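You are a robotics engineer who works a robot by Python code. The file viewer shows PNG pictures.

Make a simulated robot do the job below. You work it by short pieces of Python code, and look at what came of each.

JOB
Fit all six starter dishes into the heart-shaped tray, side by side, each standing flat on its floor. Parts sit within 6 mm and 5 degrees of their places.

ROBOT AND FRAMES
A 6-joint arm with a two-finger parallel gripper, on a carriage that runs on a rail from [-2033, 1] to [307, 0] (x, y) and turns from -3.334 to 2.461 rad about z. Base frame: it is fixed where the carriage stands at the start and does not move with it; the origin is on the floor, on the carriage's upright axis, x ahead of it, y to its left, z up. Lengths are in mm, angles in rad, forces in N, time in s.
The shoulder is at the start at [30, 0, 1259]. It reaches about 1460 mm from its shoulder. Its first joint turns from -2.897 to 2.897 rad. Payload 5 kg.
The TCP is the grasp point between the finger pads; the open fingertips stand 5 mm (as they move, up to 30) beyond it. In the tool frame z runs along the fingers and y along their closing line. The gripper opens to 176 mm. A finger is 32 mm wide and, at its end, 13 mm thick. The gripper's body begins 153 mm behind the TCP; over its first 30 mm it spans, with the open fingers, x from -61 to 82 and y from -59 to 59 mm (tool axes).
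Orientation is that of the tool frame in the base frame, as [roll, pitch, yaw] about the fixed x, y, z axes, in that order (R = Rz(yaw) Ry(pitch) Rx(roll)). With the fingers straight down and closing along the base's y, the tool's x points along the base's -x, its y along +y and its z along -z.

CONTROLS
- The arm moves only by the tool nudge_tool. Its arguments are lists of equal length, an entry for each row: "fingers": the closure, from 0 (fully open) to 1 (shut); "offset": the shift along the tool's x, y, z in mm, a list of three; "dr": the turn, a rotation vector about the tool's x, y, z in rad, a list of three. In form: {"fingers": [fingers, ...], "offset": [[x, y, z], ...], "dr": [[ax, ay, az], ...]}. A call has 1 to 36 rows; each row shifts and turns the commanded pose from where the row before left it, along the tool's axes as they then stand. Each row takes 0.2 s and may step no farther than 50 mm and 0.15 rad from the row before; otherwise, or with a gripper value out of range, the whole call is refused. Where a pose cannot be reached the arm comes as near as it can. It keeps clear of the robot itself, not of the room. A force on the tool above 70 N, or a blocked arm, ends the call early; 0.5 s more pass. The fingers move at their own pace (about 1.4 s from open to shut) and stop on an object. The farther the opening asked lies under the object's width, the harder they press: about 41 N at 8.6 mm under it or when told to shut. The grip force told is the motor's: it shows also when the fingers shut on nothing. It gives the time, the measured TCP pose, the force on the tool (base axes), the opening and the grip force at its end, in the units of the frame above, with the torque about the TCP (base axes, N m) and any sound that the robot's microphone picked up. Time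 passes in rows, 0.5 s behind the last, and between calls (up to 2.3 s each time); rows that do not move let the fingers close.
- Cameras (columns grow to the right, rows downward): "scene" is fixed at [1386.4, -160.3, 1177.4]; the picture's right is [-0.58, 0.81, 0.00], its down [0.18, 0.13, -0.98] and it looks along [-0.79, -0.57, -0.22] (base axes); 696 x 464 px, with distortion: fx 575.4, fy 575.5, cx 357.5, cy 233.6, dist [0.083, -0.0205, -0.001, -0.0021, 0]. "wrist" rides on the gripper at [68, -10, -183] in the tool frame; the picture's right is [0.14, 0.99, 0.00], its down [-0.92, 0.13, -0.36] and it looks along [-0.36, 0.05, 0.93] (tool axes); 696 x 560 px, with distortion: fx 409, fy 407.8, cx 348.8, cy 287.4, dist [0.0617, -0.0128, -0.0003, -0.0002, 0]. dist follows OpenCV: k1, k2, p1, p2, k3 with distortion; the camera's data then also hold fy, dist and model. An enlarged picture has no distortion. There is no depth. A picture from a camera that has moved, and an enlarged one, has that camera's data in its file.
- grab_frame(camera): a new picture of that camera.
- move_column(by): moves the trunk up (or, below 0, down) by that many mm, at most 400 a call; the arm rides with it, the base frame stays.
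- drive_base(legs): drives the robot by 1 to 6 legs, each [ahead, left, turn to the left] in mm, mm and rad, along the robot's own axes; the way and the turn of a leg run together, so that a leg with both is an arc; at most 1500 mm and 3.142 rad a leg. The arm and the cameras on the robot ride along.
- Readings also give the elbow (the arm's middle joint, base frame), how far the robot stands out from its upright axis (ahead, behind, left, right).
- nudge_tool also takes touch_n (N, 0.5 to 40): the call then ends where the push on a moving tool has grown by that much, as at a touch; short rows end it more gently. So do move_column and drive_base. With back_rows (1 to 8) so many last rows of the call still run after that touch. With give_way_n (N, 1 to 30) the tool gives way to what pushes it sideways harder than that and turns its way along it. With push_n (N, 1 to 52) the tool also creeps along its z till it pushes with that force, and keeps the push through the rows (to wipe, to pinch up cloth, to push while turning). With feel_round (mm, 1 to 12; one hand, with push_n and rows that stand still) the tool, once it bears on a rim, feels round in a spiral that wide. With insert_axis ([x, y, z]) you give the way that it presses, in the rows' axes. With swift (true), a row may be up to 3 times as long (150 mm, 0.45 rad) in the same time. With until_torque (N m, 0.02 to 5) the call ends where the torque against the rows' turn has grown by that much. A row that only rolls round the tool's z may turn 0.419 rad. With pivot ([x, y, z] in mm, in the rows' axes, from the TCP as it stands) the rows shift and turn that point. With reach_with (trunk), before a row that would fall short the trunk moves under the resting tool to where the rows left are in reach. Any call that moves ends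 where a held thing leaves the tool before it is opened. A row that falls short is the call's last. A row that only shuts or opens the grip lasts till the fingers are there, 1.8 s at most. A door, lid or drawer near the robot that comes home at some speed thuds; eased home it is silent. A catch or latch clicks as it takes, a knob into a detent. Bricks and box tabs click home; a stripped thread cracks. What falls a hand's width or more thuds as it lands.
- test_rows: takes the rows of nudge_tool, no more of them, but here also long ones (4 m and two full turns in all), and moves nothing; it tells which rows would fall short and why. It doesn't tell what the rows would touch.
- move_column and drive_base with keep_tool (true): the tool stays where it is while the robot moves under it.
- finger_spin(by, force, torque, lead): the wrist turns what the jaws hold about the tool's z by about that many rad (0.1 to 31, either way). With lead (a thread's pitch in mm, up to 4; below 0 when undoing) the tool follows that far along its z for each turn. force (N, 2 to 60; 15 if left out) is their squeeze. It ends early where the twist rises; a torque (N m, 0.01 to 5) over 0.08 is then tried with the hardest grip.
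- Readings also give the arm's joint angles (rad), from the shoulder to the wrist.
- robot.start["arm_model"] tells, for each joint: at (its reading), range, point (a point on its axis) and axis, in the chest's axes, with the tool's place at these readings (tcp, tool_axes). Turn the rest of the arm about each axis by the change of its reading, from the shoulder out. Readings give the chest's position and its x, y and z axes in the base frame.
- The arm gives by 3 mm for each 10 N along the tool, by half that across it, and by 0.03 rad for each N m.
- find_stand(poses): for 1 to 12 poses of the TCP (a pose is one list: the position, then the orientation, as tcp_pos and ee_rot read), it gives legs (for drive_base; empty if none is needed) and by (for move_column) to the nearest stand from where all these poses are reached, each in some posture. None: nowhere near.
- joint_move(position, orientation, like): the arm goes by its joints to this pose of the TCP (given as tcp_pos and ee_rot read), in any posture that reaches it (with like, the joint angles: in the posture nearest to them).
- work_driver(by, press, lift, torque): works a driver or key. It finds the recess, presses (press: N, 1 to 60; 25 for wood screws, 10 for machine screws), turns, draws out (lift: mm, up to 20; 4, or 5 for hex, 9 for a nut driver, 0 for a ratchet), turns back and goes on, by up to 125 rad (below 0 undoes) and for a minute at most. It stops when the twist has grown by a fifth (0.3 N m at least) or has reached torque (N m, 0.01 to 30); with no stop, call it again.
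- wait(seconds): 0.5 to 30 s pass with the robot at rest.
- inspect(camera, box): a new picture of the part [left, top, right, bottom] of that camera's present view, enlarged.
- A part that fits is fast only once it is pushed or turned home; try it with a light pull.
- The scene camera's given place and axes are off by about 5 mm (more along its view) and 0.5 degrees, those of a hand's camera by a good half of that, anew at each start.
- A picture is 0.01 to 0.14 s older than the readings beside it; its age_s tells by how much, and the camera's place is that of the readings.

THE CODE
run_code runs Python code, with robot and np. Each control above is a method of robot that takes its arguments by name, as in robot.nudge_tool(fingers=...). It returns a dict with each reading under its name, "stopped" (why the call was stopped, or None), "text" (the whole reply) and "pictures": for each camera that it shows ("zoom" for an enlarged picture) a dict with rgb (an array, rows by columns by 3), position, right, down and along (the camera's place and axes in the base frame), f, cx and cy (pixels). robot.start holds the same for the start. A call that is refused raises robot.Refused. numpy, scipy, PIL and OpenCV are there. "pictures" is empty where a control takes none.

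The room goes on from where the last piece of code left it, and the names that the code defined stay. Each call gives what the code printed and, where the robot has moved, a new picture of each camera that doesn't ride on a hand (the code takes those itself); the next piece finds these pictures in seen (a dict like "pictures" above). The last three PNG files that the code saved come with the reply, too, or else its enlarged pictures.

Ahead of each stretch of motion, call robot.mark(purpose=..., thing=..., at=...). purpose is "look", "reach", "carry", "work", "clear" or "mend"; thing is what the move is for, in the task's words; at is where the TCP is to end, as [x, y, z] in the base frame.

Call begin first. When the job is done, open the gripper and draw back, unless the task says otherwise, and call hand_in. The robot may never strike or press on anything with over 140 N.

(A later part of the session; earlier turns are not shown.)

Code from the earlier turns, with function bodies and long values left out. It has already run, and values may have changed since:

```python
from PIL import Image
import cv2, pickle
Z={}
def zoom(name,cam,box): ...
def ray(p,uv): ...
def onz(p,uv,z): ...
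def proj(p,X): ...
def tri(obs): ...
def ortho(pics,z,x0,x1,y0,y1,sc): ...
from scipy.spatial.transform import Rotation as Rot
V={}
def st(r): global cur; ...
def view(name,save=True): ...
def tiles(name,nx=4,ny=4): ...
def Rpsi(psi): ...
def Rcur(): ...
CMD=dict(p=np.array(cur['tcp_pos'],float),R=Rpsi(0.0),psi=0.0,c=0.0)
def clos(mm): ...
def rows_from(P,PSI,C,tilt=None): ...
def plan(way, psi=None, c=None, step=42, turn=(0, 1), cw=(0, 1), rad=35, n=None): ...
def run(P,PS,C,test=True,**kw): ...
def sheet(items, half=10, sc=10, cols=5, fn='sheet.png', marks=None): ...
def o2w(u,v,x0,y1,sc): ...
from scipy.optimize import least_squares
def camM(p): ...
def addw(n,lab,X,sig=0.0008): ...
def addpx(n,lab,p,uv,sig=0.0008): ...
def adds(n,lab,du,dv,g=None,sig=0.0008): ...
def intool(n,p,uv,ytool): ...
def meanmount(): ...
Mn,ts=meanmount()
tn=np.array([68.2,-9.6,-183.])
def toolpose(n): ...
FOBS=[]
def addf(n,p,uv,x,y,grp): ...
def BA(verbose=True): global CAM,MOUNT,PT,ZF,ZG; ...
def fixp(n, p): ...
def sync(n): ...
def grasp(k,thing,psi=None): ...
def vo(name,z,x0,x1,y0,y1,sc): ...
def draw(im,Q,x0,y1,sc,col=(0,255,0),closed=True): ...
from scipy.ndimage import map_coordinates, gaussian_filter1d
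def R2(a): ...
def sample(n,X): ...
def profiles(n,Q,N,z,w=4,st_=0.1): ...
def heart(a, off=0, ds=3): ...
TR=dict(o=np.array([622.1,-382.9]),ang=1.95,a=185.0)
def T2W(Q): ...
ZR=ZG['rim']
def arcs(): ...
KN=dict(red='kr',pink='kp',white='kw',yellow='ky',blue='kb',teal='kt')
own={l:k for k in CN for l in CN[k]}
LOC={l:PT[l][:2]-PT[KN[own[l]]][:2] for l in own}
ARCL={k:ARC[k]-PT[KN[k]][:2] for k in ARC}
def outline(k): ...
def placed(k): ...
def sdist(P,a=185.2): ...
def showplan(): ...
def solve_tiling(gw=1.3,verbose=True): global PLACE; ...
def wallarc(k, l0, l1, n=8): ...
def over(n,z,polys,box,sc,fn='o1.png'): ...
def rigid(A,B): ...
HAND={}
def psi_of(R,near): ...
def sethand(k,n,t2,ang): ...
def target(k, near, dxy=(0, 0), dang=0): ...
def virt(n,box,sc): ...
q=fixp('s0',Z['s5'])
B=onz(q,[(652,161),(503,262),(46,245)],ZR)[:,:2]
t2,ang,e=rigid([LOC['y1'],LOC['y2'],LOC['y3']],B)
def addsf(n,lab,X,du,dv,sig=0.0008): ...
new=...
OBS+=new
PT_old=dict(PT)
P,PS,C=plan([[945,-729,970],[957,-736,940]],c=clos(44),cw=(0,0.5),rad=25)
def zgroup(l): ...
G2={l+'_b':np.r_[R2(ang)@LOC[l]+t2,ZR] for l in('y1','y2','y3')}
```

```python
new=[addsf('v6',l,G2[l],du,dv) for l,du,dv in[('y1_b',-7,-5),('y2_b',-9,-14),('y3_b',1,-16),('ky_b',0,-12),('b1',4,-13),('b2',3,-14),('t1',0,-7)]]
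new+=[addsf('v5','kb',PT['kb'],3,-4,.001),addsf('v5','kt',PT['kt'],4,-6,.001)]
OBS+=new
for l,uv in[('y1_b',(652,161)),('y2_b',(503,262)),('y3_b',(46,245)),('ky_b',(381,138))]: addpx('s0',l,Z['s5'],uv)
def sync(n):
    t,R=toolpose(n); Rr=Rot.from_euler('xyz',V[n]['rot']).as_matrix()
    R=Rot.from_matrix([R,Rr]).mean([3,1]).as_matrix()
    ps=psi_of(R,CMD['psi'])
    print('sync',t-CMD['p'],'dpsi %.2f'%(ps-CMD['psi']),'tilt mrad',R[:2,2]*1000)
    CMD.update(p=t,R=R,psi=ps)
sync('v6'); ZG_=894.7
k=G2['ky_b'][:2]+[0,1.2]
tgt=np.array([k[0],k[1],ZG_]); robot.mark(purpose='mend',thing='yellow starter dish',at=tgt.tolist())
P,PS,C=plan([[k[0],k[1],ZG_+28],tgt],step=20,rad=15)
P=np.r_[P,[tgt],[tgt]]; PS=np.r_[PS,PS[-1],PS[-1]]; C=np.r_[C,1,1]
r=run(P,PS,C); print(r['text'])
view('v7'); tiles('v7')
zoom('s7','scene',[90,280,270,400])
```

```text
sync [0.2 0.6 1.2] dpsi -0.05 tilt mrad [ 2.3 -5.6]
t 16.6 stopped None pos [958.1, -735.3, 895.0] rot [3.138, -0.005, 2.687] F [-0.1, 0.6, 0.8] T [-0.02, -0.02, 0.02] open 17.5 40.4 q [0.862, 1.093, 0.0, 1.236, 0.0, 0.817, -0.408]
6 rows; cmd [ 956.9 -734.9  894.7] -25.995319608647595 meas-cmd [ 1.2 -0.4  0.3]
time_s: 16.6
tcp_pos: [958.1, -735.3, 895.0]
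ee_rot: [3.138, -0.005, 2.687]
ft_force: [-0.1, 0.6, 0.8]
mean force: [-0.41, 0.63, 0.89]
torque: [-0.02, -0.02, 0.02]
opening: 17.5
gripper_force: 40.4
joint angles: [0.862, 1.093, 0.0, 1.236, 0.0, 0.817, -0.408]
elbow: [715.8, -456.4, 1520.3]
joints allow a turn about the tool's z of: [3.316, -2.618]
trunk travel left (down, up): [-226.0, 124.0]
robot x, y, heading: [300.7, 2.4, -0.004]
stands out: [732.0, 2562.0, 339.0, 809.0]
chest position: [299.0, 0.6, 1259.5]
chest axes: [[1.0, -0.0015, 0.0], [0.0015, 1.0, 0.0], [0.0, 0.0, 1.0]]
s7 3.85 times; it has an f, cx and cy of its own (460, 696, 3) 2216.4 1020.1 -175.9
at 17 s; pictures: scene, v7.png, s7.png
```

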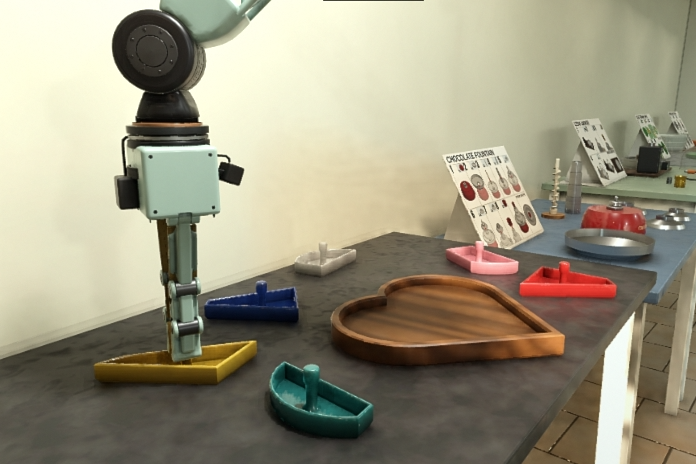

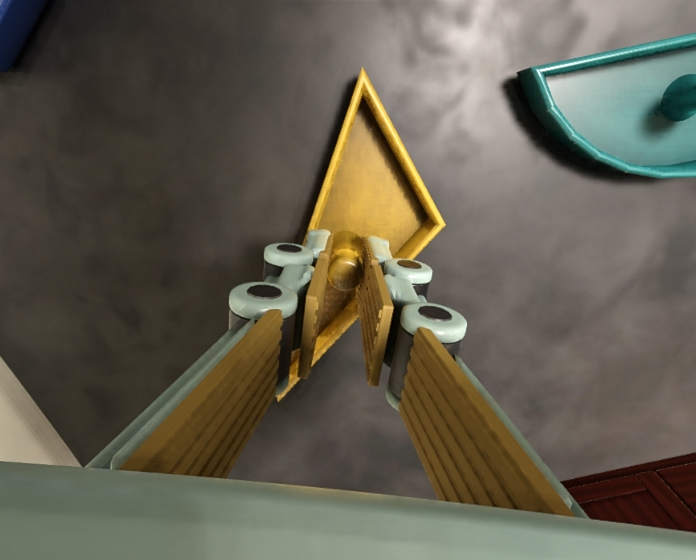

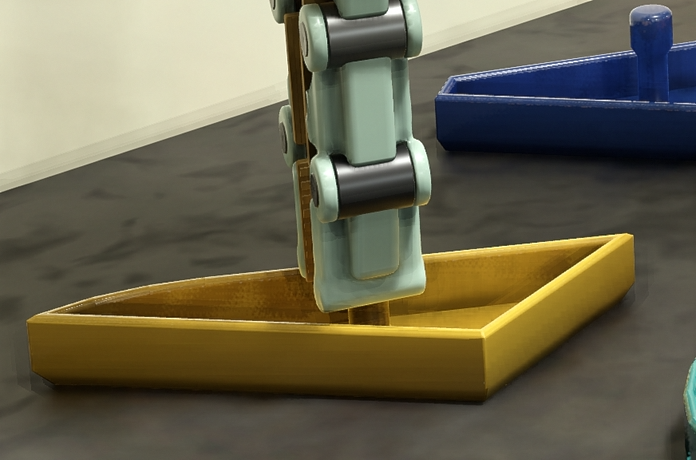

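```python
p0=CMD['p'].copy()
robot.mark(purpose='carry',thing='yellow starter dish',at=[551,-495,910])
P=np.array([p0+[0,0,d] for d in(2,6,11,16,20,20,20)]); PS=np.full(len(P),CMD['psi']); C=np.ones(len(P))
r=run(P,PS,C); print(r.get('mean force'))
view('v8',False); tiles('v8')
a=virt('v7',(250,50,470,420),2.4); b=virt('v8',(250,50,470,420),2.4)
Image.fromarray(np.hstack([a,b])).save('o1.png')
zoom('s8','scene',[90,280,270,400])
```

```text
t 18.1 stopped None pos [957.8, -736.9, 915.6] rot [3.138, -0.005, 2.687] F [0.4, -0.1, -1.6] T [-0.01, 0.0, 0.01] open 17.5 40.8 q [0.862, 1.07, 0.0, 1.239, 0.0, 0.836, -0.408]
7 rows; cmd [ 956.9 -734.9  914.7] -25.995319608647595 meas-cmd [ 0.9 -2.   0.9]
[-0.14, 0.14, -1.29]
s8 3.85 times; it has an f, cx and cy of its own (460, 696, 3) 2216.4 1020.1 -175.9
at 18 s; pictures: scene, o1.png, s8.png
```

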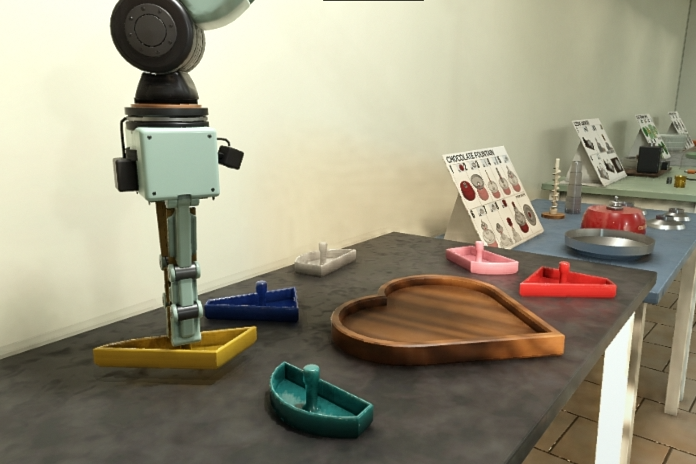

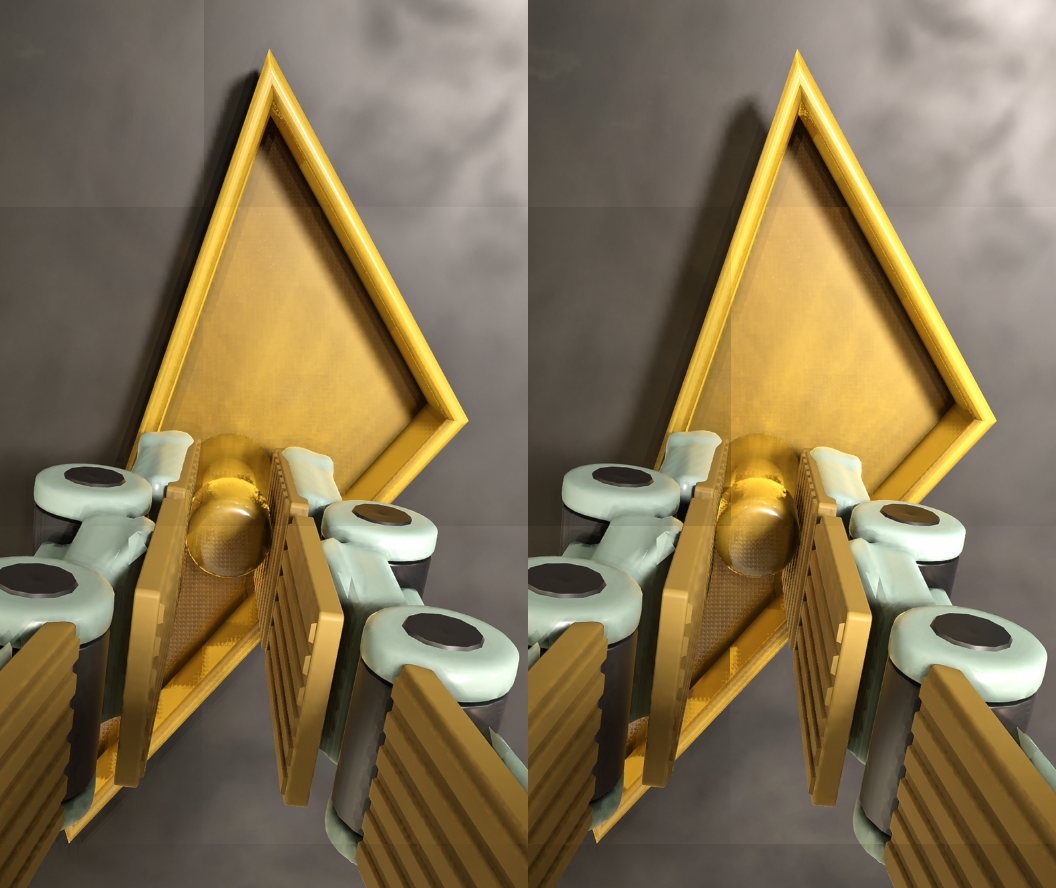

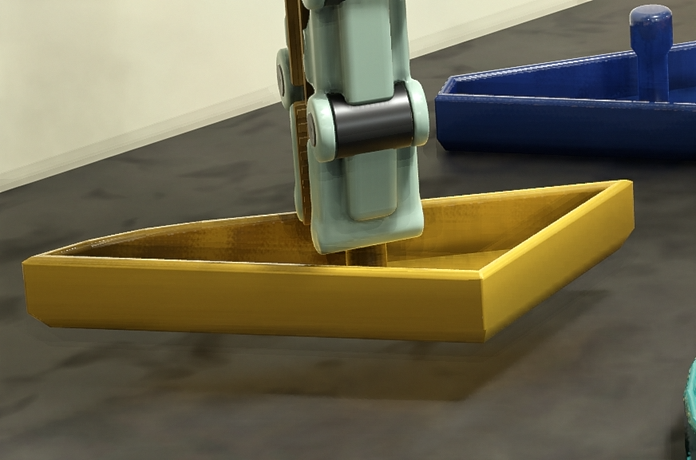

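```python
import re,inspect as _i
VS,VR=0.8,1.0
def BA(verbose=True):
    global CAM,PT,ZG,MOUNT,ZF
    views=sorted({o[0] for o in OBS}); labs=sorted({o[1] for o in OBS}); zg=sorted({zgroup(l) for l in labs if zgroup(l)})
    z0=dict(knob=888.8,rim=860.6,ttop=869,rimT=876,knobT=904)
    X0=[]
    for l in labs:
        if l in PT: X0.append(PT[l]); continue
        n,_,xy,_=[o for o in OBS if o[1]==l][0]; p=V[n]['full']; d=camM(p)@np.r_[xy,1]
        X0.append(p['position']+d*(z0.get(zgroup(l),865)-p['position'][2])/d[2])
    x0=np.r_[MOUNT,np.zeros(6*len(views)),np.ravel(X0),[z0[g] for g in zg],29,5]
    Ms=np.array([camM(V[n]['full']) for n in views]); Ps=np.array([V[n]['full']['position'] for n in views]); isw=np.array([n[0]!='s' for n in views])
    vi=np.array([views.index(o[0]) for o in OBS]); li=np.array([labs.index(o[1]) for o in OBS]); XY=np.array([o[2] for o in OBS]); SG=np.array([o[3] for o in OBS])
    gi=[(i,zg.index(zgroup(l))) for i,l in enumerate(labs) if zgroup(l)]; gi=np.array(gi)
    sd=np.array([[VS]*3+[VR]*3 if w_ else [4,4,7,7,7,7] for w_ in isw]); k=6+6*len(views); k2=k+3*len(labs)
    def cams(x):
        e=x[6:k].reshape(-1,6)+isw[:,None]*x[:6]
        return Ps+np.einsum('nij,nj->ni',Ms,e[:,:3]),Ms@Rot.from_rotvec(e[:,3:]/1000).as_matrix()
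    def f(x):
        O,M=cams(x); X=x[k:k2].reshape(-1,3)
        q=np.einsum('nji,nj->ni',M[vi],X[li]-O[vi]); r=list(((q[:,:2]/q[:,2:]-XY)/SG[:,None]).ravel())
        o=tn+Mn@x[:3]; M=Mn@Rot.from_rotvec(x[3:6]/1000).as_matrix()
        for xy,a,b,g in FOBS:
            q=M.T@(np.array([a,b,x[-2+g]])-o); r+=list((q[:2]/q[2]-xy)/0.002)
        return np.r_[r,(x[-1]-5)/0.7,(x[-2]-29)/1.5,x[:3]/2,x[3:6]/4,(x[6:k].reshape(-1,6)/sd).ravel(),(X[gi[:,0],2]-x[k2+gi[:,1]])/0.15]
    sol=least_squares(f,x0,loss='soft_l1'); x=sol.x
    O,M=cams(x); CAM={n:(O[i],M[i]) for i,n in enumerate(views)}; PT=dict(zip(labs,x[k:k2].reshape(-1,3))); ZG=dict(zip(zg,x[k2:])); MOUNT=x[:6]; ZF=x[-2:]
    if verbose:
        cov=np.linalg.pinv(sol.jac.T@sol.jac); print('mount',x[:6],'sd',np.sqrt(np.diag(cov))[:6],'z',{a:round(float(b),1) for a,b in ZG.items()},'tips',ZF)
        print('; '.join('%s %s'%(n,x[6+6*i:12+6*i]) for i,n in enumerate(views)))
        r=f(x)[:2*len(OBS)].reshape(-1,2); print('rms',np.sqrt((r**2).mean()))
        for o,e in zip(OBS,r):
            if np.abs(e).max()>2: print('bad',o[:2],e)
BA(); ZR=ZG['rim']
print({l:PT[l] for l in('Ttin','Tno','Tnot','ky_b')})
for l in own:
    sfx='_b' if l[0]=='y' else ''
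    LOC[l]=PT[l+sfx][:2]-PT[KN[own[l]]+sfx][:2]
# yellow's own frame is now that of its second stand
PLACE['yellow'][2]-=1.4
solve_tiling()
ARCL['yellow']=wallarc('yellow','y1','y3',14); ARCL['white']=wallarc('white','w2','w3',12)
sheet([('v7',l,*PT[l]) for l in('y1_b','y2_b','y3_b','t1')],half=12,cols=4)
```

```text
mount [ 1.7  1.2 -1.2  0.8  3.   0.7] sd [0.4 0.4 1.  1.3 1.3 1.2] z {'knob': 888.7, 'rim': 860.3, 'ttop': 868.7} tips [29.2  5.1]
s0 [ 1.   1.3  1.   0.  -0.8 -3.6]; v0 [ 0.   0.8 -0.6 -0.6 -0.  -0.2]; v1 [-0.4 -0.4 -0.3 -0.  -0.1  0.1]; v2 [ 0.6 -0.9  0.6  0.9  0.3 -0.3]; v3 [ 0.5  0.  -0.6  0.   0.3  0. ]; v5 [ 0.1  0.6  4.4 -0.1 -0.1  0.9]; v6 [-0.4  0.1 -0.   0.  -0.2 -0.1]
rms 0.4205699594056955
bad ('v2', 'b3') [-0.8  2.1]
{'Ttin': array([ 621.4, -379.3,  868.7]), 'Tno': array([ 630.4, -644.1,  864.9]), 'Tnot': array([ 630.9, -647. ,  868.7]), 'ky_b': array([ 956.8, -735.4,  888.7])}
gap [2.23]
[('y1', 1.9), ('y2', 2.1), ('b3', 2.5), ('r1', 2.3), ('pA', 2.5), ('b4', 1.7), ('t2', 2.2), ('t3', 2.4), ('pA', 2.1), ('pB', 2.4), ('w1', 2.8), ('w3', 2.3), ('w1', 2.1), ('w2', 2.3), ('b3', 2.4), ('b2', 1.8), ('t1', 2.2), ('t2', 2.0)]
[('r2', 1.9), ('r3', 1.1), ('r4', 1.8), ('pC', 1.8), ('pD', 0.9), ('w2', 1.9), ('w3', 1.2), ('y1', 1.2), ('y3', 0.8), ('b1', 1.4), ('b2', 1.4), ('t1', 1.5), ('t3', 1.6)]
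red [ 27.42 -86.21  11.14] world [ 652.44 -468.13] turn 13.09
pink [  37.87 -216.31 -138.88] world [ 667.31 -597.8 ] turn -136.93
white [ 110.56 -194.54   96.14] world [ 739.22 -573.56] turn 98.09
yellow [ -75.26 -110.88  -97.09] world [ 550.66 -496.28] turn -95.14
blue [ -68.69 -181.81 -127.91] world [ 559.64 -566.95] turn -125.96
teal [ -76.56 -248.45  -89.5 ] world [ 554.04 -633.81] turn -87.55
at 18 s; pictures: sheet.png
```

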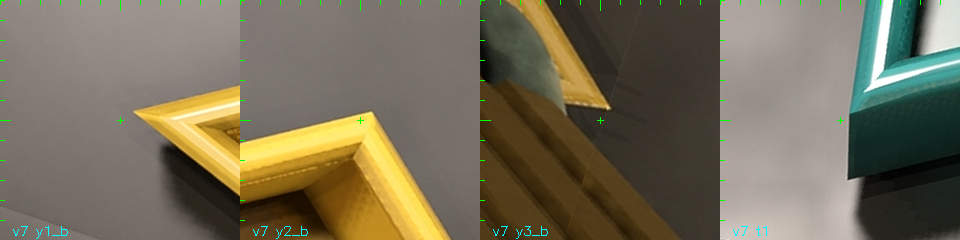

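```python
TR['o']=np.array([621.5,-382.7]); TR['ang']=1.99
def inhand(k,n,reads,base):
    A=[LOC[l.split('_')[0]] for l,_,_ in reads]; B=[base[l][:2]+[du/10,-dv/10] for l,du,dv in reads]
    t2,ang,e=rigid(A,B); print('dish',t2,'res',e); sethand(k,n,t2,ang)
inhand('yellow','v7',[('y1_b',13,-8),('y2_b',12,-8),('y3_b',11,-11)],PT)
sync('v8')
xy,ps=target('yellow',-120); print(xy,ps)
p0=CMD['p']
robot.mark(purpose='carry',thing='yellow starter dish',at=[xy[0],xy[1],910])
P,PS,C=plan([[p0[0],p0[1],968],[xy[0],xy[1],968],[xy[0],xy[1],937]],psi=ps,turn=(0.1,0.9),rad=40,step=34)
r=run(P,PS,C)
view('v9'); tiles('v9')
```

```text
dish [ 958.  -734.5] res [0.1 0.1 0.2]
in hand [ 1.   0.1 34.1] dish turn at grasp 0.03
sync [ 1.4  0.9 -0. ] dpsi -0.07 tilt mrad [-3.7  4.3]
[ 549.6 -496.9] -121.07556848951604
t 22.2 stopped None pos [548.4, -498.8, 935.0] rot [3.14, 0.003, 1.028] F [0.4, -0.2, -1.9] T [-0.02, -0.05, -0.02] open 17.5 40.5 q [1.155, 0.695, 0.0, 2.342, 0.005, 0.103, 0.951]
18 rows; cmd [ 549.6 -496.9  937. ] -121.07556848951604 meas-cmd [-1.2 -1.9 -2. ]
at 22 s; pictures: scene, v9.png
```

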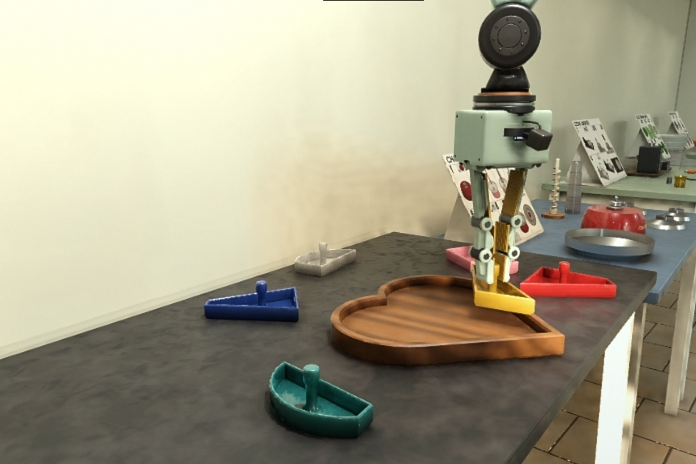

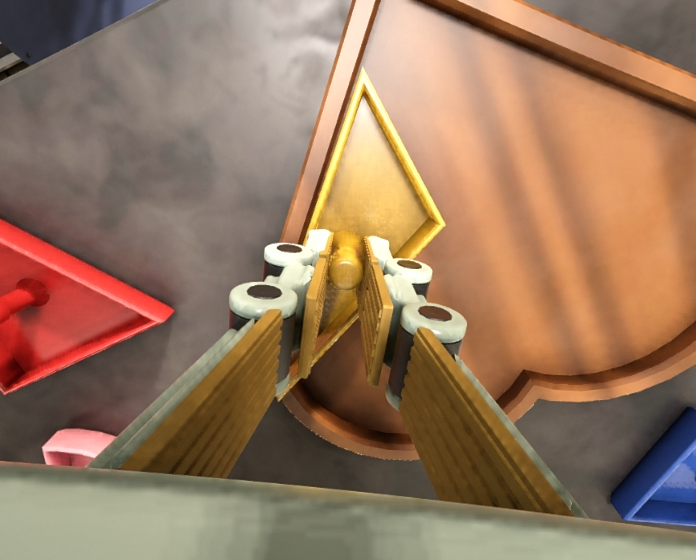

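```python
# mask of the shut gripper in the wrist picture
GM=np.zeros((560,696),np.uint8)
cv2.fillPoly(GM,[np.array([(0,452),(80,458),(220,330),(220,280),(255,270),(255,235),(298,232),(300,222),(340,222),(396,230),(398,250),(440,255),(440,295),(476,312),(476,365),(595,508),(696,520),(696,560),(0,560)])],1)
cv2.fillPoly(GM,[np.array([(290,405),(384,412),(430,490),(238,470)])],0)
def heldpose(n):
    t,R=toolpose(n); Rd=R@HAND['R']; return t+R@HAND['t'],Rd
def heldpoly(n,dz=0):
    t,Rd=heldpose(n); O=outline(HAND['k']); return t+np.c_[O,np.full(len(O),dz)]@Rd.T
DONE={}
def blocked(n,X,held=True):
    p=fixp(n,V[n]['full']); m=GM.copy()
    def hull(P3): cv2.fillConvexPoly(m,cv2.convexHull(np.round(proj(p,P3)).astype(np.int32)),1)
    if held: hull(np.r_[heldpoly(n,1),heldpoly(n,-22)])
    for k,Q in DONE.items(): hull(np.r_[np.c_[Q,np.full(len(Q),877)],np.c_[Q,np.full(len(Q),868)]])
    m=cv2.dilate(m,np.ones((3,3),np.uint8)); uv=proj(p,X); ok=(uv[:,0]>4)&(uv[:,0]<691)&(uv[:,1]>4)&(uv[:,1]<555)
    out=np.ones(len(X),bool); u=np.round(uv[ok]).astype(int); out[ok]=m[u[:,1],u[:,0]]>0; return out
def trayfit(n,held=True,w=3.0,show=True,zsd=1.5):
    zt=ZG['ttop']; o=fixp(n,V[n]['full'])['position']; x=np.zeros(4)
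    Q0,N0=heart(185.2,2.4,2.0); u=(np.abs(Q0[:,0])-Q0[:,1])/2**.5; Q0=Q0-0.4*N0*(u>186)[:,None]
    keep=(np.linalg.norm(Q0,axis=1)>8)&(np.linalg.norm(Q0-[0,-262],axis=1)>8); Q0=T2W(Q0[keep]); N0=N0[keep]@R2(TR['ang']).T
    c=o[:2]
    def app(x,Q): return ((Q-c)@R2(x[2]).T+x[:2])*(1+x[3]/(o[2]-zt))+c
    for it,ww in enumerate((w,1.5,1.0)):
        Q=app(x,Q0); s_,pr=profiles(n,Q,N0,zt,w=ww+0.6)
        g=np.gradient(gaussian_filter1d(np.log(np.nan_to_num(pr[...,1:].sum(2),nan=1)+5),2.5,axis=1),axis=1); g[:,:6]=0; g[:,-6:]=0
        j=g.argmax(1); d=s_[j]; ok=(~blocked(n,np.c_[Q,np.full(len(Q),zt)],held))&(g.max(1)>0.008)&~np.isnan(pr).any((1,2))
        E=Q+d[:,None]*N0
        f=lambda x:np.r_[((app(x,Q0)-E)*N0).sum(1)[ok]/0.3,x[3]/zsd]
        x=least_squares(f,x,loss='cauchy').x
    res=f(x)[:-1]*0.3; print(n,'tray seen shifted %.2f %.2f turned %.2f dz %.2f'%tuple(x),'n',ok.sum(),'inl',(np.abs(res)<.6).sum(),'med',np.round(np.median(np.abs(res)),2))
    FIT[n]=dict(x=x,c=c,app=lambda Q,x=x:app(x,np.asarray(Q,float)),rig=lambda Q,x=x:(np.asarray(Q,float)-c)@R2(x[2]).T+x[:2]+c)
    if show:
        im=vo(n,zt,440,800,-710,-355,2.6).copy(); A=app(x,Q0)
        for q,good in zip(A[ok],np.abs(res)<.6): cv2.circle(im,(int(round((q[0]-440)*2.6)),int(round((-355-q[1])*2.6))),1,(0,255,0) if good else (255,0,0),-1)
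        Image.fromarray(im).save('fit.png')
    return x
FIT={}
GMs=GM.copy(); GM=np.zeros_like(GM); GM[455:]=1
trayfit('v2',False,show=False); trayfit('v1',False,show=False); GM=GMs
trayfit('v9')
H=heldpoly('v9'); print('held z',H[:,2].min(),H[:,2].max())
over('v9',H[:,2].mean(),[H[:,:2]],(465,620,-580,-400),5)
```

```text
v2 tray seen shifted 0.20 0.67 turned 0.04 dz -0.89 n 406 inl 403 med 0.1
v1 tray seen shifted 0.64 1.45 turned -0.08 dz 0.14 n 210 inl 210 med 0.1
v9 tray seen shifted 0.06 0.73 turned -0.01 dz -0.60 n 212 inl 212 med 0.05
held z 898.1139576183169 899.0913879844453
at 22 s; pictures: fit.png, o1.png
```

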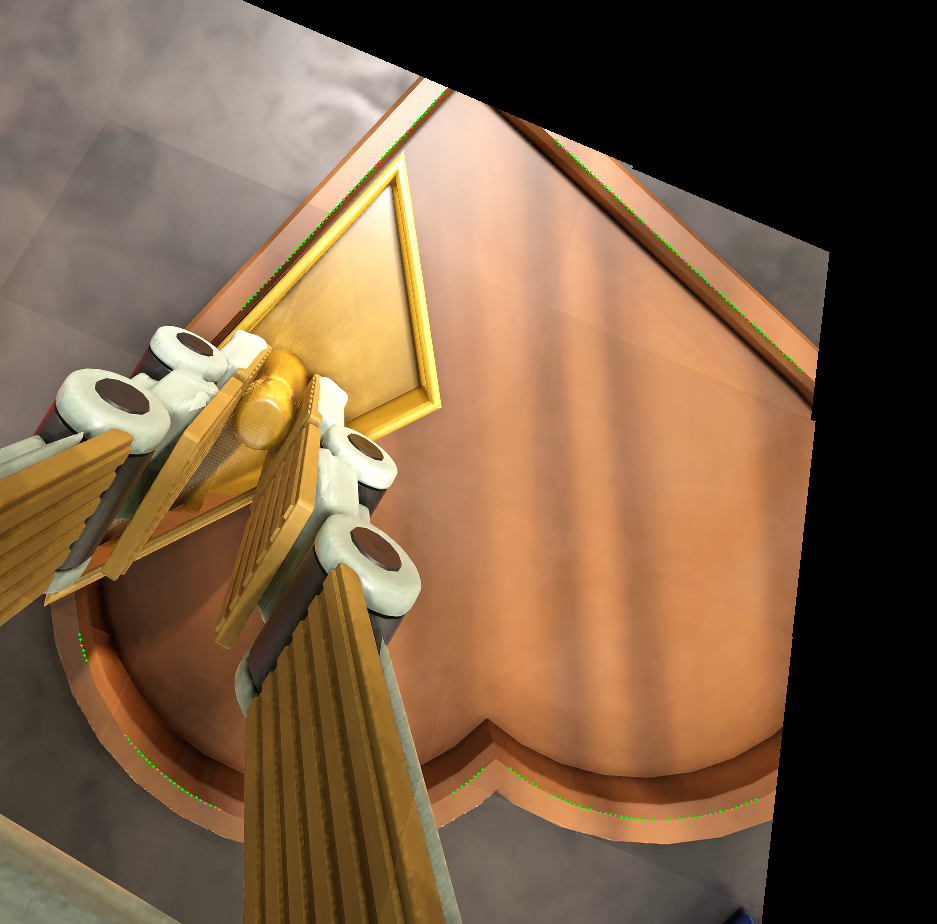

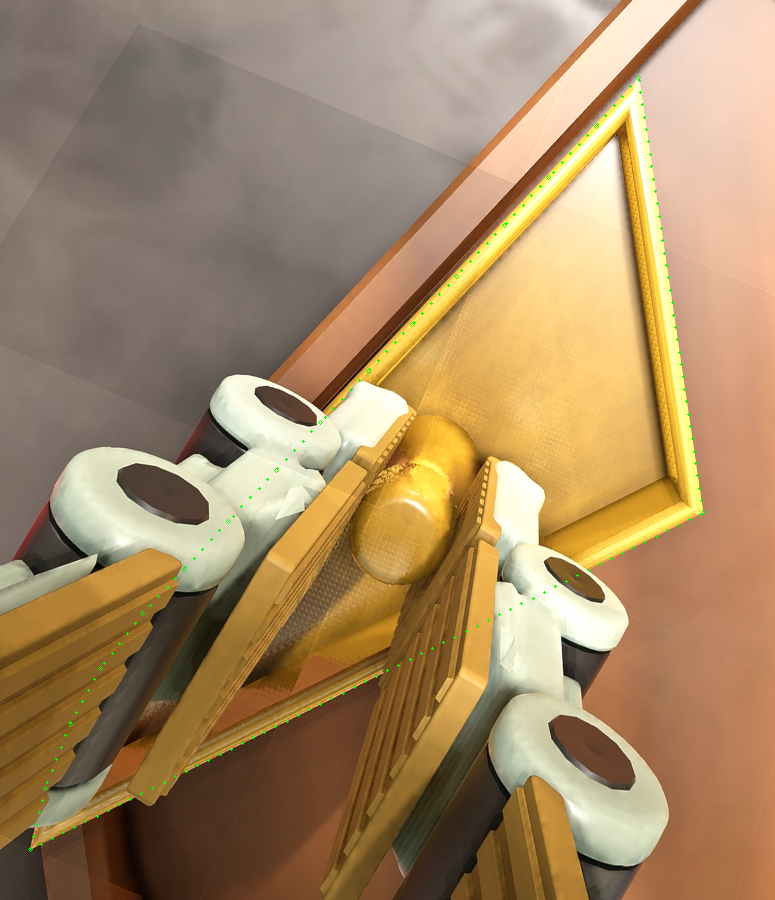

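```python
RISE=15.3
def aim(n,dxy=(0,0),dang=0):
    k=HAND['k']; F=FIT[n]; w_=T2W(PLACE[k][:2])
    xy,ps=target(k,CMD['psi'],dxy=F['rig'](w_+dxy)-w_,dang=F['x'][2]+dang)
    print('correction',xy-CMD['p'][:2],'dpsi %.2f'%(ps-CMD['psi'])); return xy,ps
def lower(n,thing,dxy=(0,0),dang=0,extra=2.5,touch=3):
    sync(n); xy,ps=aim(n,dxy,dang); zf=HAND['zg']+RISE+FIT[n]['x'][3]*0
    robot.mark(purpose='carry',thing=thing,at=[xy[0],xy[1],zf])
    z=CMD['p'][2]; zs=[z-1.5]
    while zs[-1]>zf-extra:
        h=zs[-1]-zf; zs.append(zs[-1]-float(np.clip(h*0.35,1.0,4.8)))
    P=np.array([[xy[0],xy[1],q] for q in zs]); print('z',z,'->',zf,len(zs),'rows')
    r=run(P,np.full(len(P),ps),np.ones(len(P)),touch_n=touch)
    if r['stopped']: CMD.update(p=np.array(r['tcp_pos']),psi=ps,R=Rpsi(ps))
    return r
def check(n,show=True):
    trayfit(n,show=False); F=FIT[n]; t,Rd=heldpose(n); k=HAND['k']
    a=np.degrees(np.arctan2(Rd[1,0],Rd[0,0]))-F['x'][2]
    pos=(t[:2]-F['c']-F['x'][:2])@R2(F['x'][2])+F['c']
    da=(a-PLACE[k][2]-TR['ang']+180)%360-180
    np.set_printoptions(precision=2); print(k,'off its place by',pos-T2W(PLACE[k][:2]),'deg %.2f'%da,'rim z %.1f'%(t[2]-F['x'][3]*0),'rise %.1f'%(t[2]-ZR)); np.set_printoptions(precision=1)
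    H=heldpoly(n); ACT[k]=(pos,a)
    if show:
        lo=H[:,:2].min(0)-18; hi=H[:,:2].max(0)+18
        over(n,H[:,2].mean(),[H[:,:2]],(lo[0],hi[0],lo[1],hi[1]),4.5)
ACT={}
r=lower('v9','yellow starter dish')
view('v10',False); tiles('v10'); check('v10')
```

```text
sync [-1.7 -1.8 -4.3] dpsi 0.04 tilt mrad [ 2.2 -3. ]
correction [1.8 2.5] dpsi -0.05
z 932.6995718791887 -> 909.7207236279846 12 rows
t 25.1 stopped stopped in row 12: the force on the tool changed by as much as was asked; the commanded pose now lies on the row's line, as far along as the tool got pos [551.1, -496.3, 910.7] rot [3.14, 0.003, 1.028] F [0.1, 0.4, 0.0] T [0.02, 0.02, -0.02] open 17.5 40.8 q [1.148, 0.735, 0.0, 2.346, 0.01, 0.059, 0.953]
time_s: 25.1
tcp_pos: [551.1, -496.3, 910.7]
ee_rot: [3.14, 0.003, 1.028]
ft_force: [0.1, 0.4, 0.0]
torque: [0.02, 0.02, -0.02]
opening: 17.5
gripper_force: 40.8
joint angles: [1.148, 0.735, 0.0, 2.346, 0.01, 0.059, 0.953]
elbow: [517.1, -426.8, 1712.6]
joints allow a turn about the tool's z of: [2.269, -4.014]
trunk travel left (down, up): [-226.0, 124.0]
robot x, y, heading: [300.7, 2.4, -0.004]
stands out: [324.0, 2562.0, 339.0, 560.0]
chest position: [299.0, 0.6, 1259.5]
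chest axes: [[1.0, -0.0015, 0.0], [0.0015, 1.0, 0.0], [0.0, 0.0, 1.0]]
stopped in row 12: the force on the tool changed by as much as was asked; the commanded pose now lies on the row's line, as far along as the tool got
12 rows; cmd [ 547.8 -498.7  932.7] -121.03940127222839 meas-cmd [  3.3   2.4 -22. ]
v10 tray seen shifted 0.62 0.23 turned -0.07 dz 0.36 n 205 inl 205 med 0.09
yellow off its place by [1.01 0.39] deg -0.00 rim z 877.4 rise 17.0
at 25 s; pictures: scene, o1.png
```

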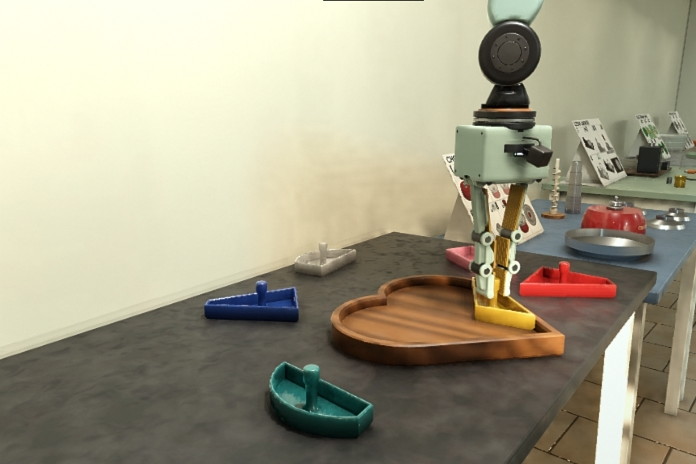

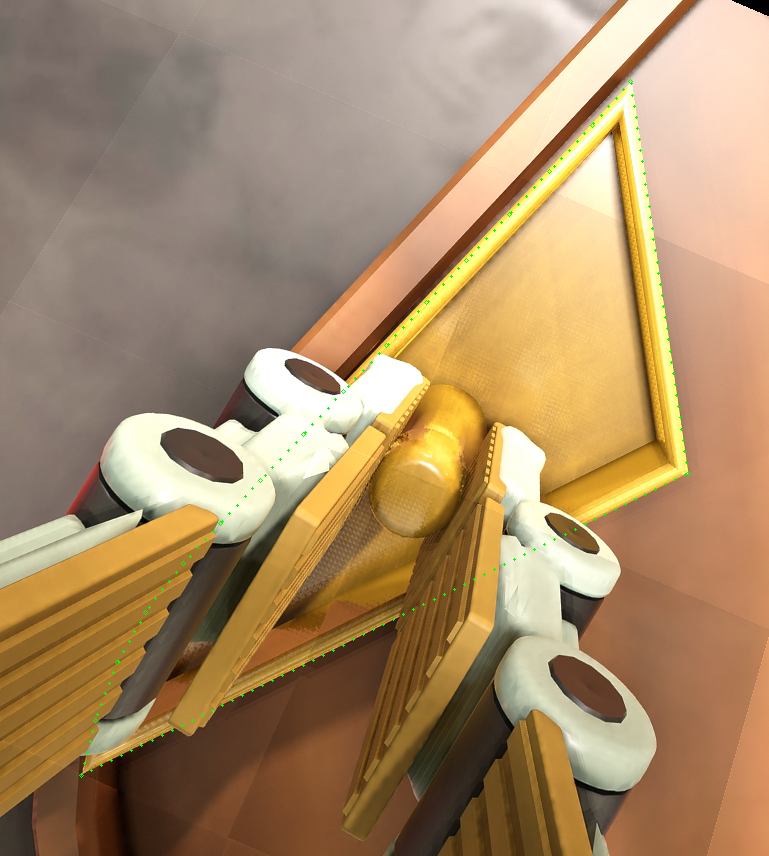

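```python
def release_go(n,thing,nxt,kxy,psi,fix=(0,0),zhov=942,ztr=962):
    sync(n); k=HAND['k']; p0=CMD['p'].copy(); ps0=CMD['psi']
    R0_=CMD['R']; CMD['R']=Rpsi(ps0)   # keep the present lean while letting go
    p1=p0+[fix[0],fix[1],0]
    robot.mark(purpose='clear',thing=thing,at=[p1[0],p1[1],p1[2]+40])
    pre=[p1] if np.hypot(*fix)>0 else []
    P=np.array(pre+[p1,p1+[0,0,6],p1+[0,0,22]]); C=np.array([1.0]*len(pre)+[clos(44)]*3)
    CMD0=dict(CMD); CMD.update(p=P[-1],c=clos(44))
    P2,PS2,C2=plan([[p1[0],p1[1],ztr],[kxy[0],kxy[1],ztr],[kxy[0],kxy[1],zhov]],psi=psi,turn=(0.12,0.92),rad=22)
    CMD.update(CMD0)
    return np.r_[P,P2[1:]],np.r_[np.full(len(P),ps0),PS2[1:]],np.r_[C,C2[1:]]
def finish(k,fix=(0,0)):
    pos,a=ACT[k]; ACT[k]=(pos+fix,a); DONE[k]=outline(k)@R2(a).T+ACT[k][0]
P,PS,C=release_go('v10','yellow starter dish','red',PT['kr'],-121,fix=(-0.9,-0.3))
print(np.c_[P,PS,C*100])
```

```text
sync [-0.1  0.2  0.8] dpsi -0.05 tilt mrad [ 1.6 -3.3]
[[ 550.1 -496.4  911.5 -121.1  100. ]
 [ 550.1 -496.4  911.5 -121.1   75. ]
 [ 550.1 -496.4  917.5 -121.1   75. ]
 [ 550.1 -496.4  933.5 -121.1   75. ]
 [ 532.2 -492.8  961.9 -121.1   75. ]
 [ 496.1 -485.5  962.  -121.1   75. ]
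 [ 459.9 -478.2  962.  -121.1   75. ]
 [ 423.8 -470.9  962.  -121.1   75. ]
 [ 387.7 -463.6  962.  -121.    75. ]
 [ 351.5 -456.3  962.  -121.    75. ]
 [ 329.8 -451.9  952.1 -121.    75. ]
 [ 329.8 -451.9  942.  -121.    75. ]]
at 25 s; pictures: none, as the robot has not moved
```

```python
def letgo(n,thing,fix=(0,0),up=40):
    sync(n); k=HAND['k']; p0=CMD['p'].copy(); ps0=CMD['psi']; CMD['R']=Rpsi(ps0)
    p1=p0+[fix[0],fix[1],0]
    robot.mark(purpose='clear',thing=thing,at=[p1[0],p1[1],p1[2]+up])
    pre=[p1,p1] if np.hypot(*fix)>0 else []
    P=np.array(pre+[p1,p1+[0,0,6],p1+[0,0,22],p1+[0,0,up]]); C=np.array([1.0]*len(pre)+[clos(44)]*4)
    r=run(P,np.full(len(P),ps0),C); finish(k,fix); return r
def reach(thing,kxy,psi,zhov=942,ztr=968):
    p0=CMD['p']; d=np.array([kxy[0]-p0[0],kxy[1]-p0[1]]); u=d/np.linalg.norm(d)
    robot.mark(purpose='reach',thing=thing,at=[kxy[0],kxy[1],ZG_])
    P,PS,C=plan([[p0[0]+u[0]*35,p0[1]+u[1]*35,ztr],[kxy[0]-u[0]*25,kxy[1]-u[1]*25,ztr],[kxy[0],kxy[1],zhov]],psi=psi,turn=(0.03,0.95),rad=30)
    return run(P,PS,C)
r=letgo('v10','yellow starter dish',fix=(-0.9,-0.3))
view('v11',False); tiles('v11')
if r['stopped'] is None:
    r=reach('red starter dish',PT['kr'],-121)
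    view('v12'); tiles('v12')
    trayfit('v11',False,show=False)
    over('v11',876.3,[FIT['v11']['app'](placed('yellow'))],(455,630,-585,-395),4.5)
    sheet([('v12',l,*PT[l]) for l in('r1','r2','r3','r4','kr')],half=12)
```

```text
sync [0. 0. 0.] dpsi 0.00 tilt mrad [ 1.6 -3.3]
t 27.1 stopped None pos [550.0, -497.5, 950.5] rot [3.137, 0.003, 1.028] F [-0.5, 0.1, -0.6] T [0.1, 0.01, -0.02] open 44.1 0.1 q [1.154, 0.661, 0.0, 2.347, 0.01, 0.127, 0.949]
6 rows; cmd [ 550.1 -496.4  951.5] -121.13715517206334 meas-cmd [-0.1 -1.1 -1. ]
t 29.3 stopped None pos [328.5, -451.8, 939.9] rot [3.139, 0.001, 1.028] F [0.0, -0.6, -1.3] T [0.04, 0.0, 0.03] open 44.1 0.1 q [1.573, 0.66, 0.0, 2.541, -0.056, -0.061, 0.595]
8 rows; cmd [ 329.8 -451.9  942. ] -121.0 meas-cmd [-1.3  0.1 -2.1]
v11 tray seen shifted 0.79 -0.02 turned -0.06 dz -2.04 n 232 inl 230 med 0.02
at 29 s; pictures: scene, v12.png, o1.png, sheet.png
```

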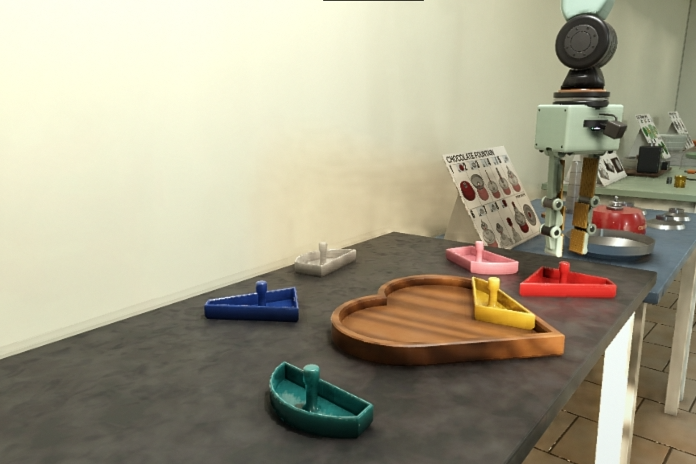

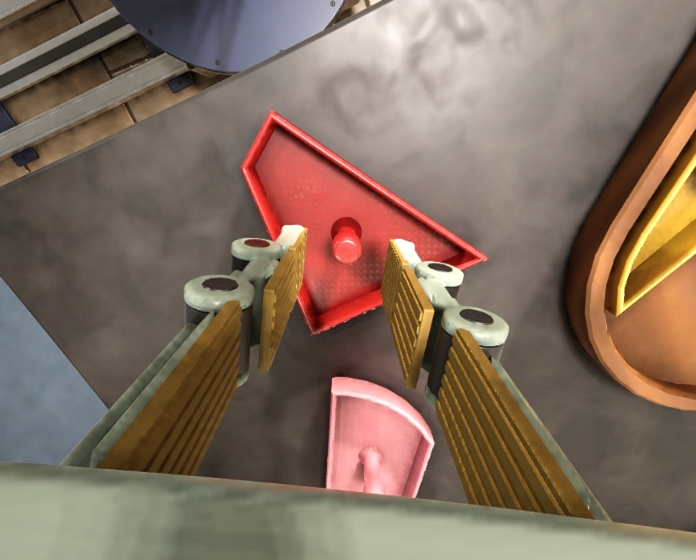

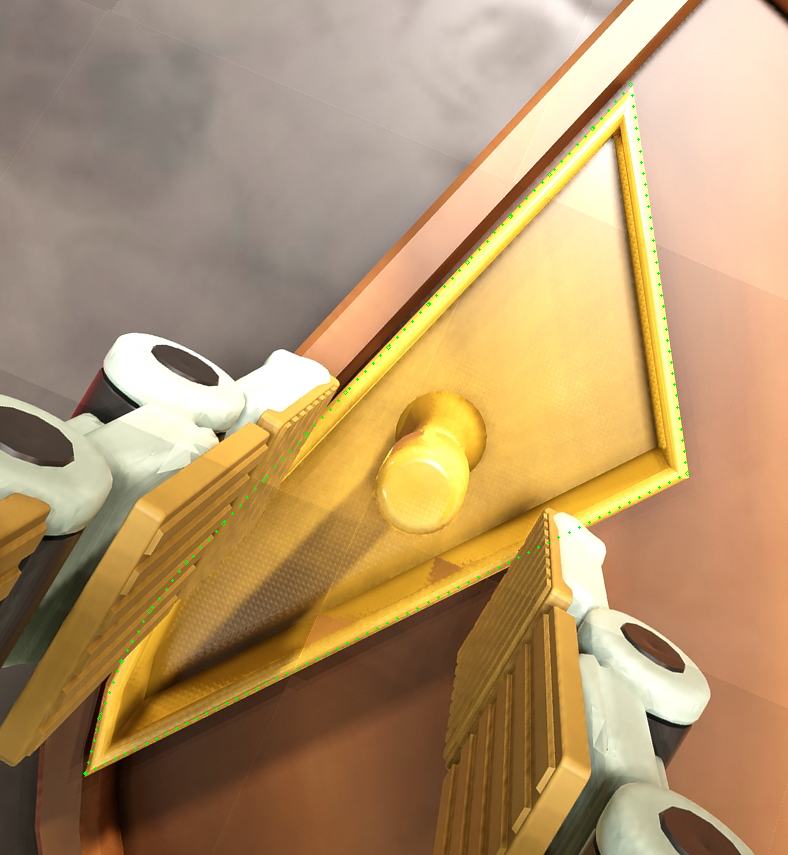

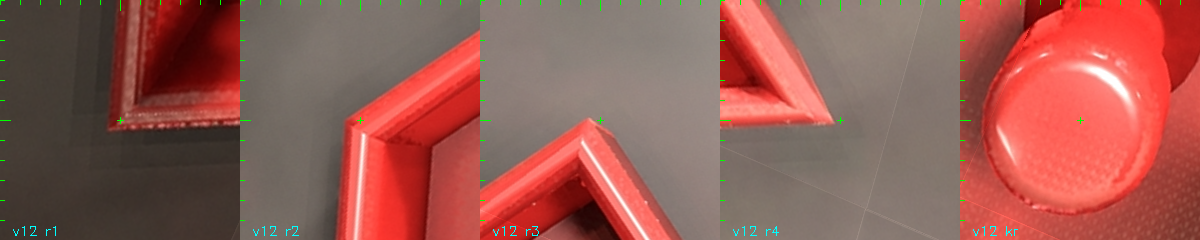

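```python
def sync(n):
    t,R=toolpose(n); Rr=Rot.from_euler('xyz',V[n]['rot']).as_matrix()
    R=Rot.from_matrix([R,Rr]).mean([3,1]).as_matrix()
    t=t.copy(); t[2]=0.5*(t[2]+V[n]['tcp'][2])-(0.5*FIT[n]['x'][3] if n in FIT else 0)
    ps=psi_of(R,CMD['psi'])
    print('sync',t-CMD['p'],'dpsi %.2f'%(ps-CMD['psi']),'tilt mrad',R[:2,2]*1000)
    CMD.update(p=t,R=R,psi=ps)
ZG_=895.2
def grasp(n,k,reads,thing,add=True):
    new=[addsf(n,l,PT[l],du,dv) for l,du,dv in reads]
    kk=[PT[l][:2]+[du/10,-dv/10] for l,du,dv in reads if l==KN[k]][0]
    sync(n); tgt=np.array([kk[0],kk[1],ZG_]); robot.mark(purpose='reach',thing=thing,at=tgt.tolist())
    P,PS,C=plan([[kk[0],kk[1],ZG_+28],tgt],step=20,rad=15)
    P=np.r_[P,[tgt],[tgt]]; PS=np.r_[PS,PS[-1],PS[-1]]; C=np.r_[C,1,1]
    r=run(P,PS,C); OBS.extend(new); return r
def refit():
    global ZR
    BA(); ZR=ZG['rim']
    for l in own:
        sfx='_b' if l[0]=='y' else ''
        LOC[l]=PT[l+sfx][:2]-PT[KN[own[l]]+sfx][:2]
r=grasp('v12','red',[('r1',-12,11),('r2',-15,1),('r3',-10,-1),('r4',-6,4),('kr',-11,8)],'red starter dish')
view('v13'); tiles('v13')
refit(); solve_tiling()
sheet([('v13',l,*PT[l]) for l in('r1','r2','r3','r4')],half=12,cols=4)
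```

```text
sync [-1.8  0.1 -1.9] dpsi -0.11 tilt mrad [ 3.3 -3. ]
t 31.4 stopped None pos [330.0, -451.8, 895.5] rot [-3.136, -0.003, 1.027] F [0.6, 0.3, 0.3] T [0.0, 0.02, 0.01] open 17.5 40.6 q [1.566, 0.757, 0.0, 2.534, 0.014, -0.145, 0.534]
6 rows; cmd [ 328.7 -452.7  895.2] -121.11082623713466 meas-cmd [1.3 0.9 0.3]
mount [ 1.6  1.1 -1.3  0.7  3.4  0.8] sd [0.4 0.4 1.  1.3 1.2 1.2] z {'knob': 889.1, 'rim': 860.7, 'ttop': 869.1} tips [29.4  5.1]
s0 [ 1.2  0.9  1.1  0.  -0.8 -3.6]; v0 [-0.   0.7 -0.8 -0.6 -0.  -0.4]; v1 [-0.5 -0.5 -0.6 -0.1 -0.  -0.1]; v12 [ 0.4 -0.6  0.8  0.2  0.2  0.3]; v2 [ 0.7 -0.9  0.3  0.9  0.2 -0.4]; v3 [ 0.6 -0.  -0.8  0.1  0.4  0. ]; v5 [ 0.   0.6  4.2 -0.1 -0.2  0.9]; v6 [-0.4  0.1 -0.3  0.1 -0.3 -0. ]
rms 0.4274328292785777
bad ('v2', 'b3') [-0.7  2.3]
gap [2.17]
[('y1', 1.8), ('y2', 2.1), ('b3', 2.4), ('r1', 2.3), ('pA', 2.5), ('b4', 1.6), ('t2', 2.1), ('t3', 2.3), ('pA', 2.0), ('pB', 2.3), ('w1', 2.6), ('w3', 2.3), ('w1', 2.1), ('w2', 2.3), ('b3', 2.3), ('b2', 1.8), ('t1', 2.2), ('t2', 2.0)]
[('r2', 1.7), ('r3', 1.0), ('r4', 1.8), ('pC', 1.8), ('pD', 0.8), ('w2', 1.9), ('w3', 1.3), ('y1', 1.2), ('y3', 0.9), ('b1', 1.4), ('b2', 1.5), ('t1', 1.5), ('t3', 1.6)]
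red [ 27.31 -86.49  11.11] world [ 651.79 -468.19] turn 13.10
pink [  37.85 -216.34 -138.83] world [ 666.84 -597.59] turn -136.84
white [ 110.35 -194.34   96.17] world [ 738.53 -573.09] turn 98.16
yellow [ -75.33 -111.01  -97.06] world [ 550.07 -496.26] turn -95.07
blue [ -68.68 -181.89 -127.89] world [ 559.18 -566.87] turn -125.90
teal [ -76.56 -248.42  -89.46] world [ 553.61 -633.63] turn -87.47
at 31 s; pictures: scene, v13.png, sheet.png
```

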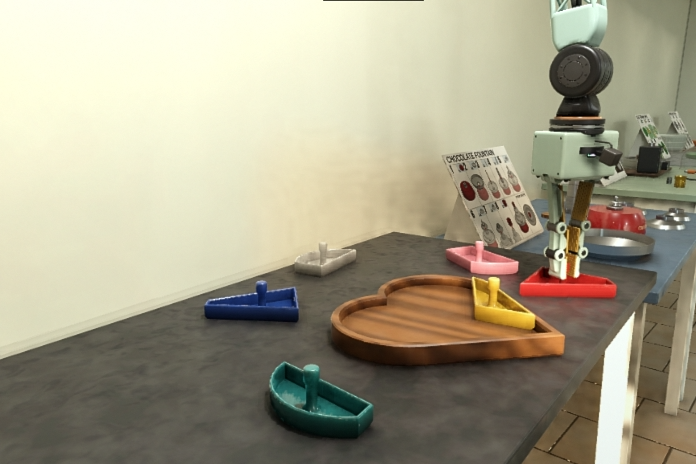

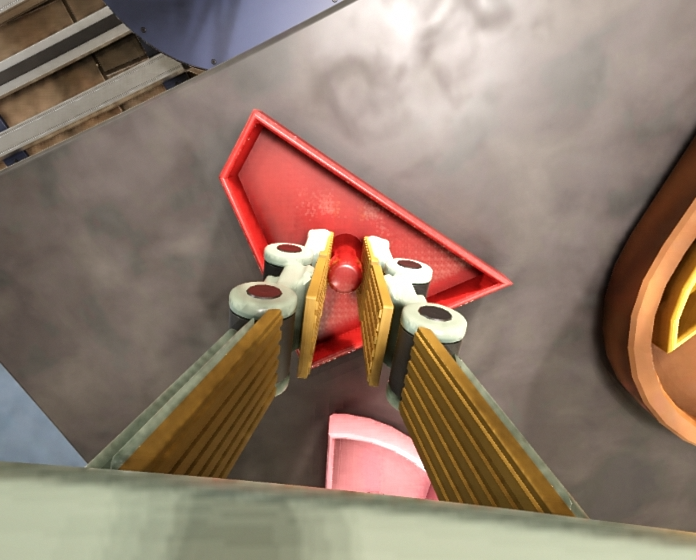

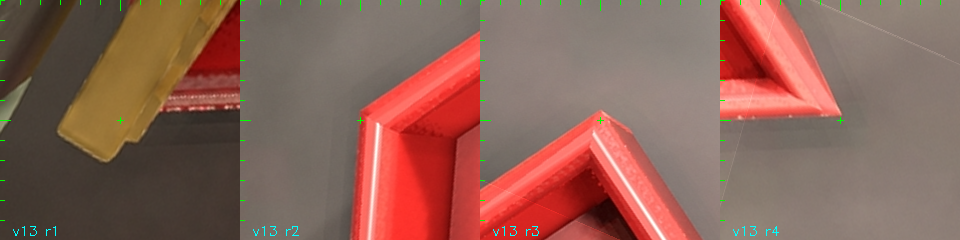

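```python
def carry(n,thing,near,ztr=82,zh=47):
    sync(n); k=HAND['k']; xy,ps=target(k,near); xy=xy+[0.3,0.3]; print('target',xy,ps)
    p0=CMD['p'].copy(); z0=p0[2]; HAND['zg']=z0
    robot.mark(purpose='carry',thing=thing,at=[xy[0],xy[1],z0+RISE])
    pre=np.array([p0+[0,0,2],p0+[0,0,7]]); CMD['p']=pre[-1]
    P,PS,C=plan([[p0[0],p0[1],z0+ztr],[xy[0],xy[1],z0+ztr],[xy[0],xy[1],z0+zh]],psi=ps,turn=(0.13,0.9),rad=32,step=36)
    CMD['p']=p0
    return run(np.r_[pre,P],np.r_[[CMD['psi']]*2,PS],np.ones(len(P)+2))
def hoverlook(n):
    view(n); tiles(n); trayfit(n,show=False); H=heldpoly(n); lo=H[:,:2].min(0)-18; hi=H[:,:2].max(0)+18
    print('held rim z',H[:,2].min().round(1),H[:,2].max().round(1))
    over(n,H[:,2].mean(),[H[:,:2]],(lo[0],hi[0],lo[1],hi[1]),4.5)
inhand('red','v13',[('r2',3,-10),('r3',2,-9),('r4',2,-4)],PT)
r=carry('v13','red starter dish',-108)
hoverlook('v14')
```

```text
dish [ 329.5 -451.2] res [0.1 0.2 0.3]
in hand [-0.7  0.1 34.6] dish turn at grasp -0.13
sync [1.2 1.9 0.2] dpsi -0.13 tilt mrad [-0.3  6.3]
target [ 652.2 -467.2] -108.0441176449307
t 35.0 stopped None pos [652.1, -466.9, 943.1] rot [3.14, 0.004, 1.26] F [0.0, 0.2, -2.4] T [0.01, -0.03, 0.01] open 17.5 40.6 q [0.963, 0.686, 0.0, 2.293, -0.019, 0.161, 0.937]
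16 rows; cmd [ 652.2 -467.2  942.4] -108.0441176449307 meas-cmd [-0.1  0.3  0.7]
v14 tray seen shifted 1.11 0.40 turned -0.07 dz -1.81 n 262 inl 262 med 0.01
held rim z 907.0 908.2
at 35 s; pictures: scene, v14.png, o1.png
```

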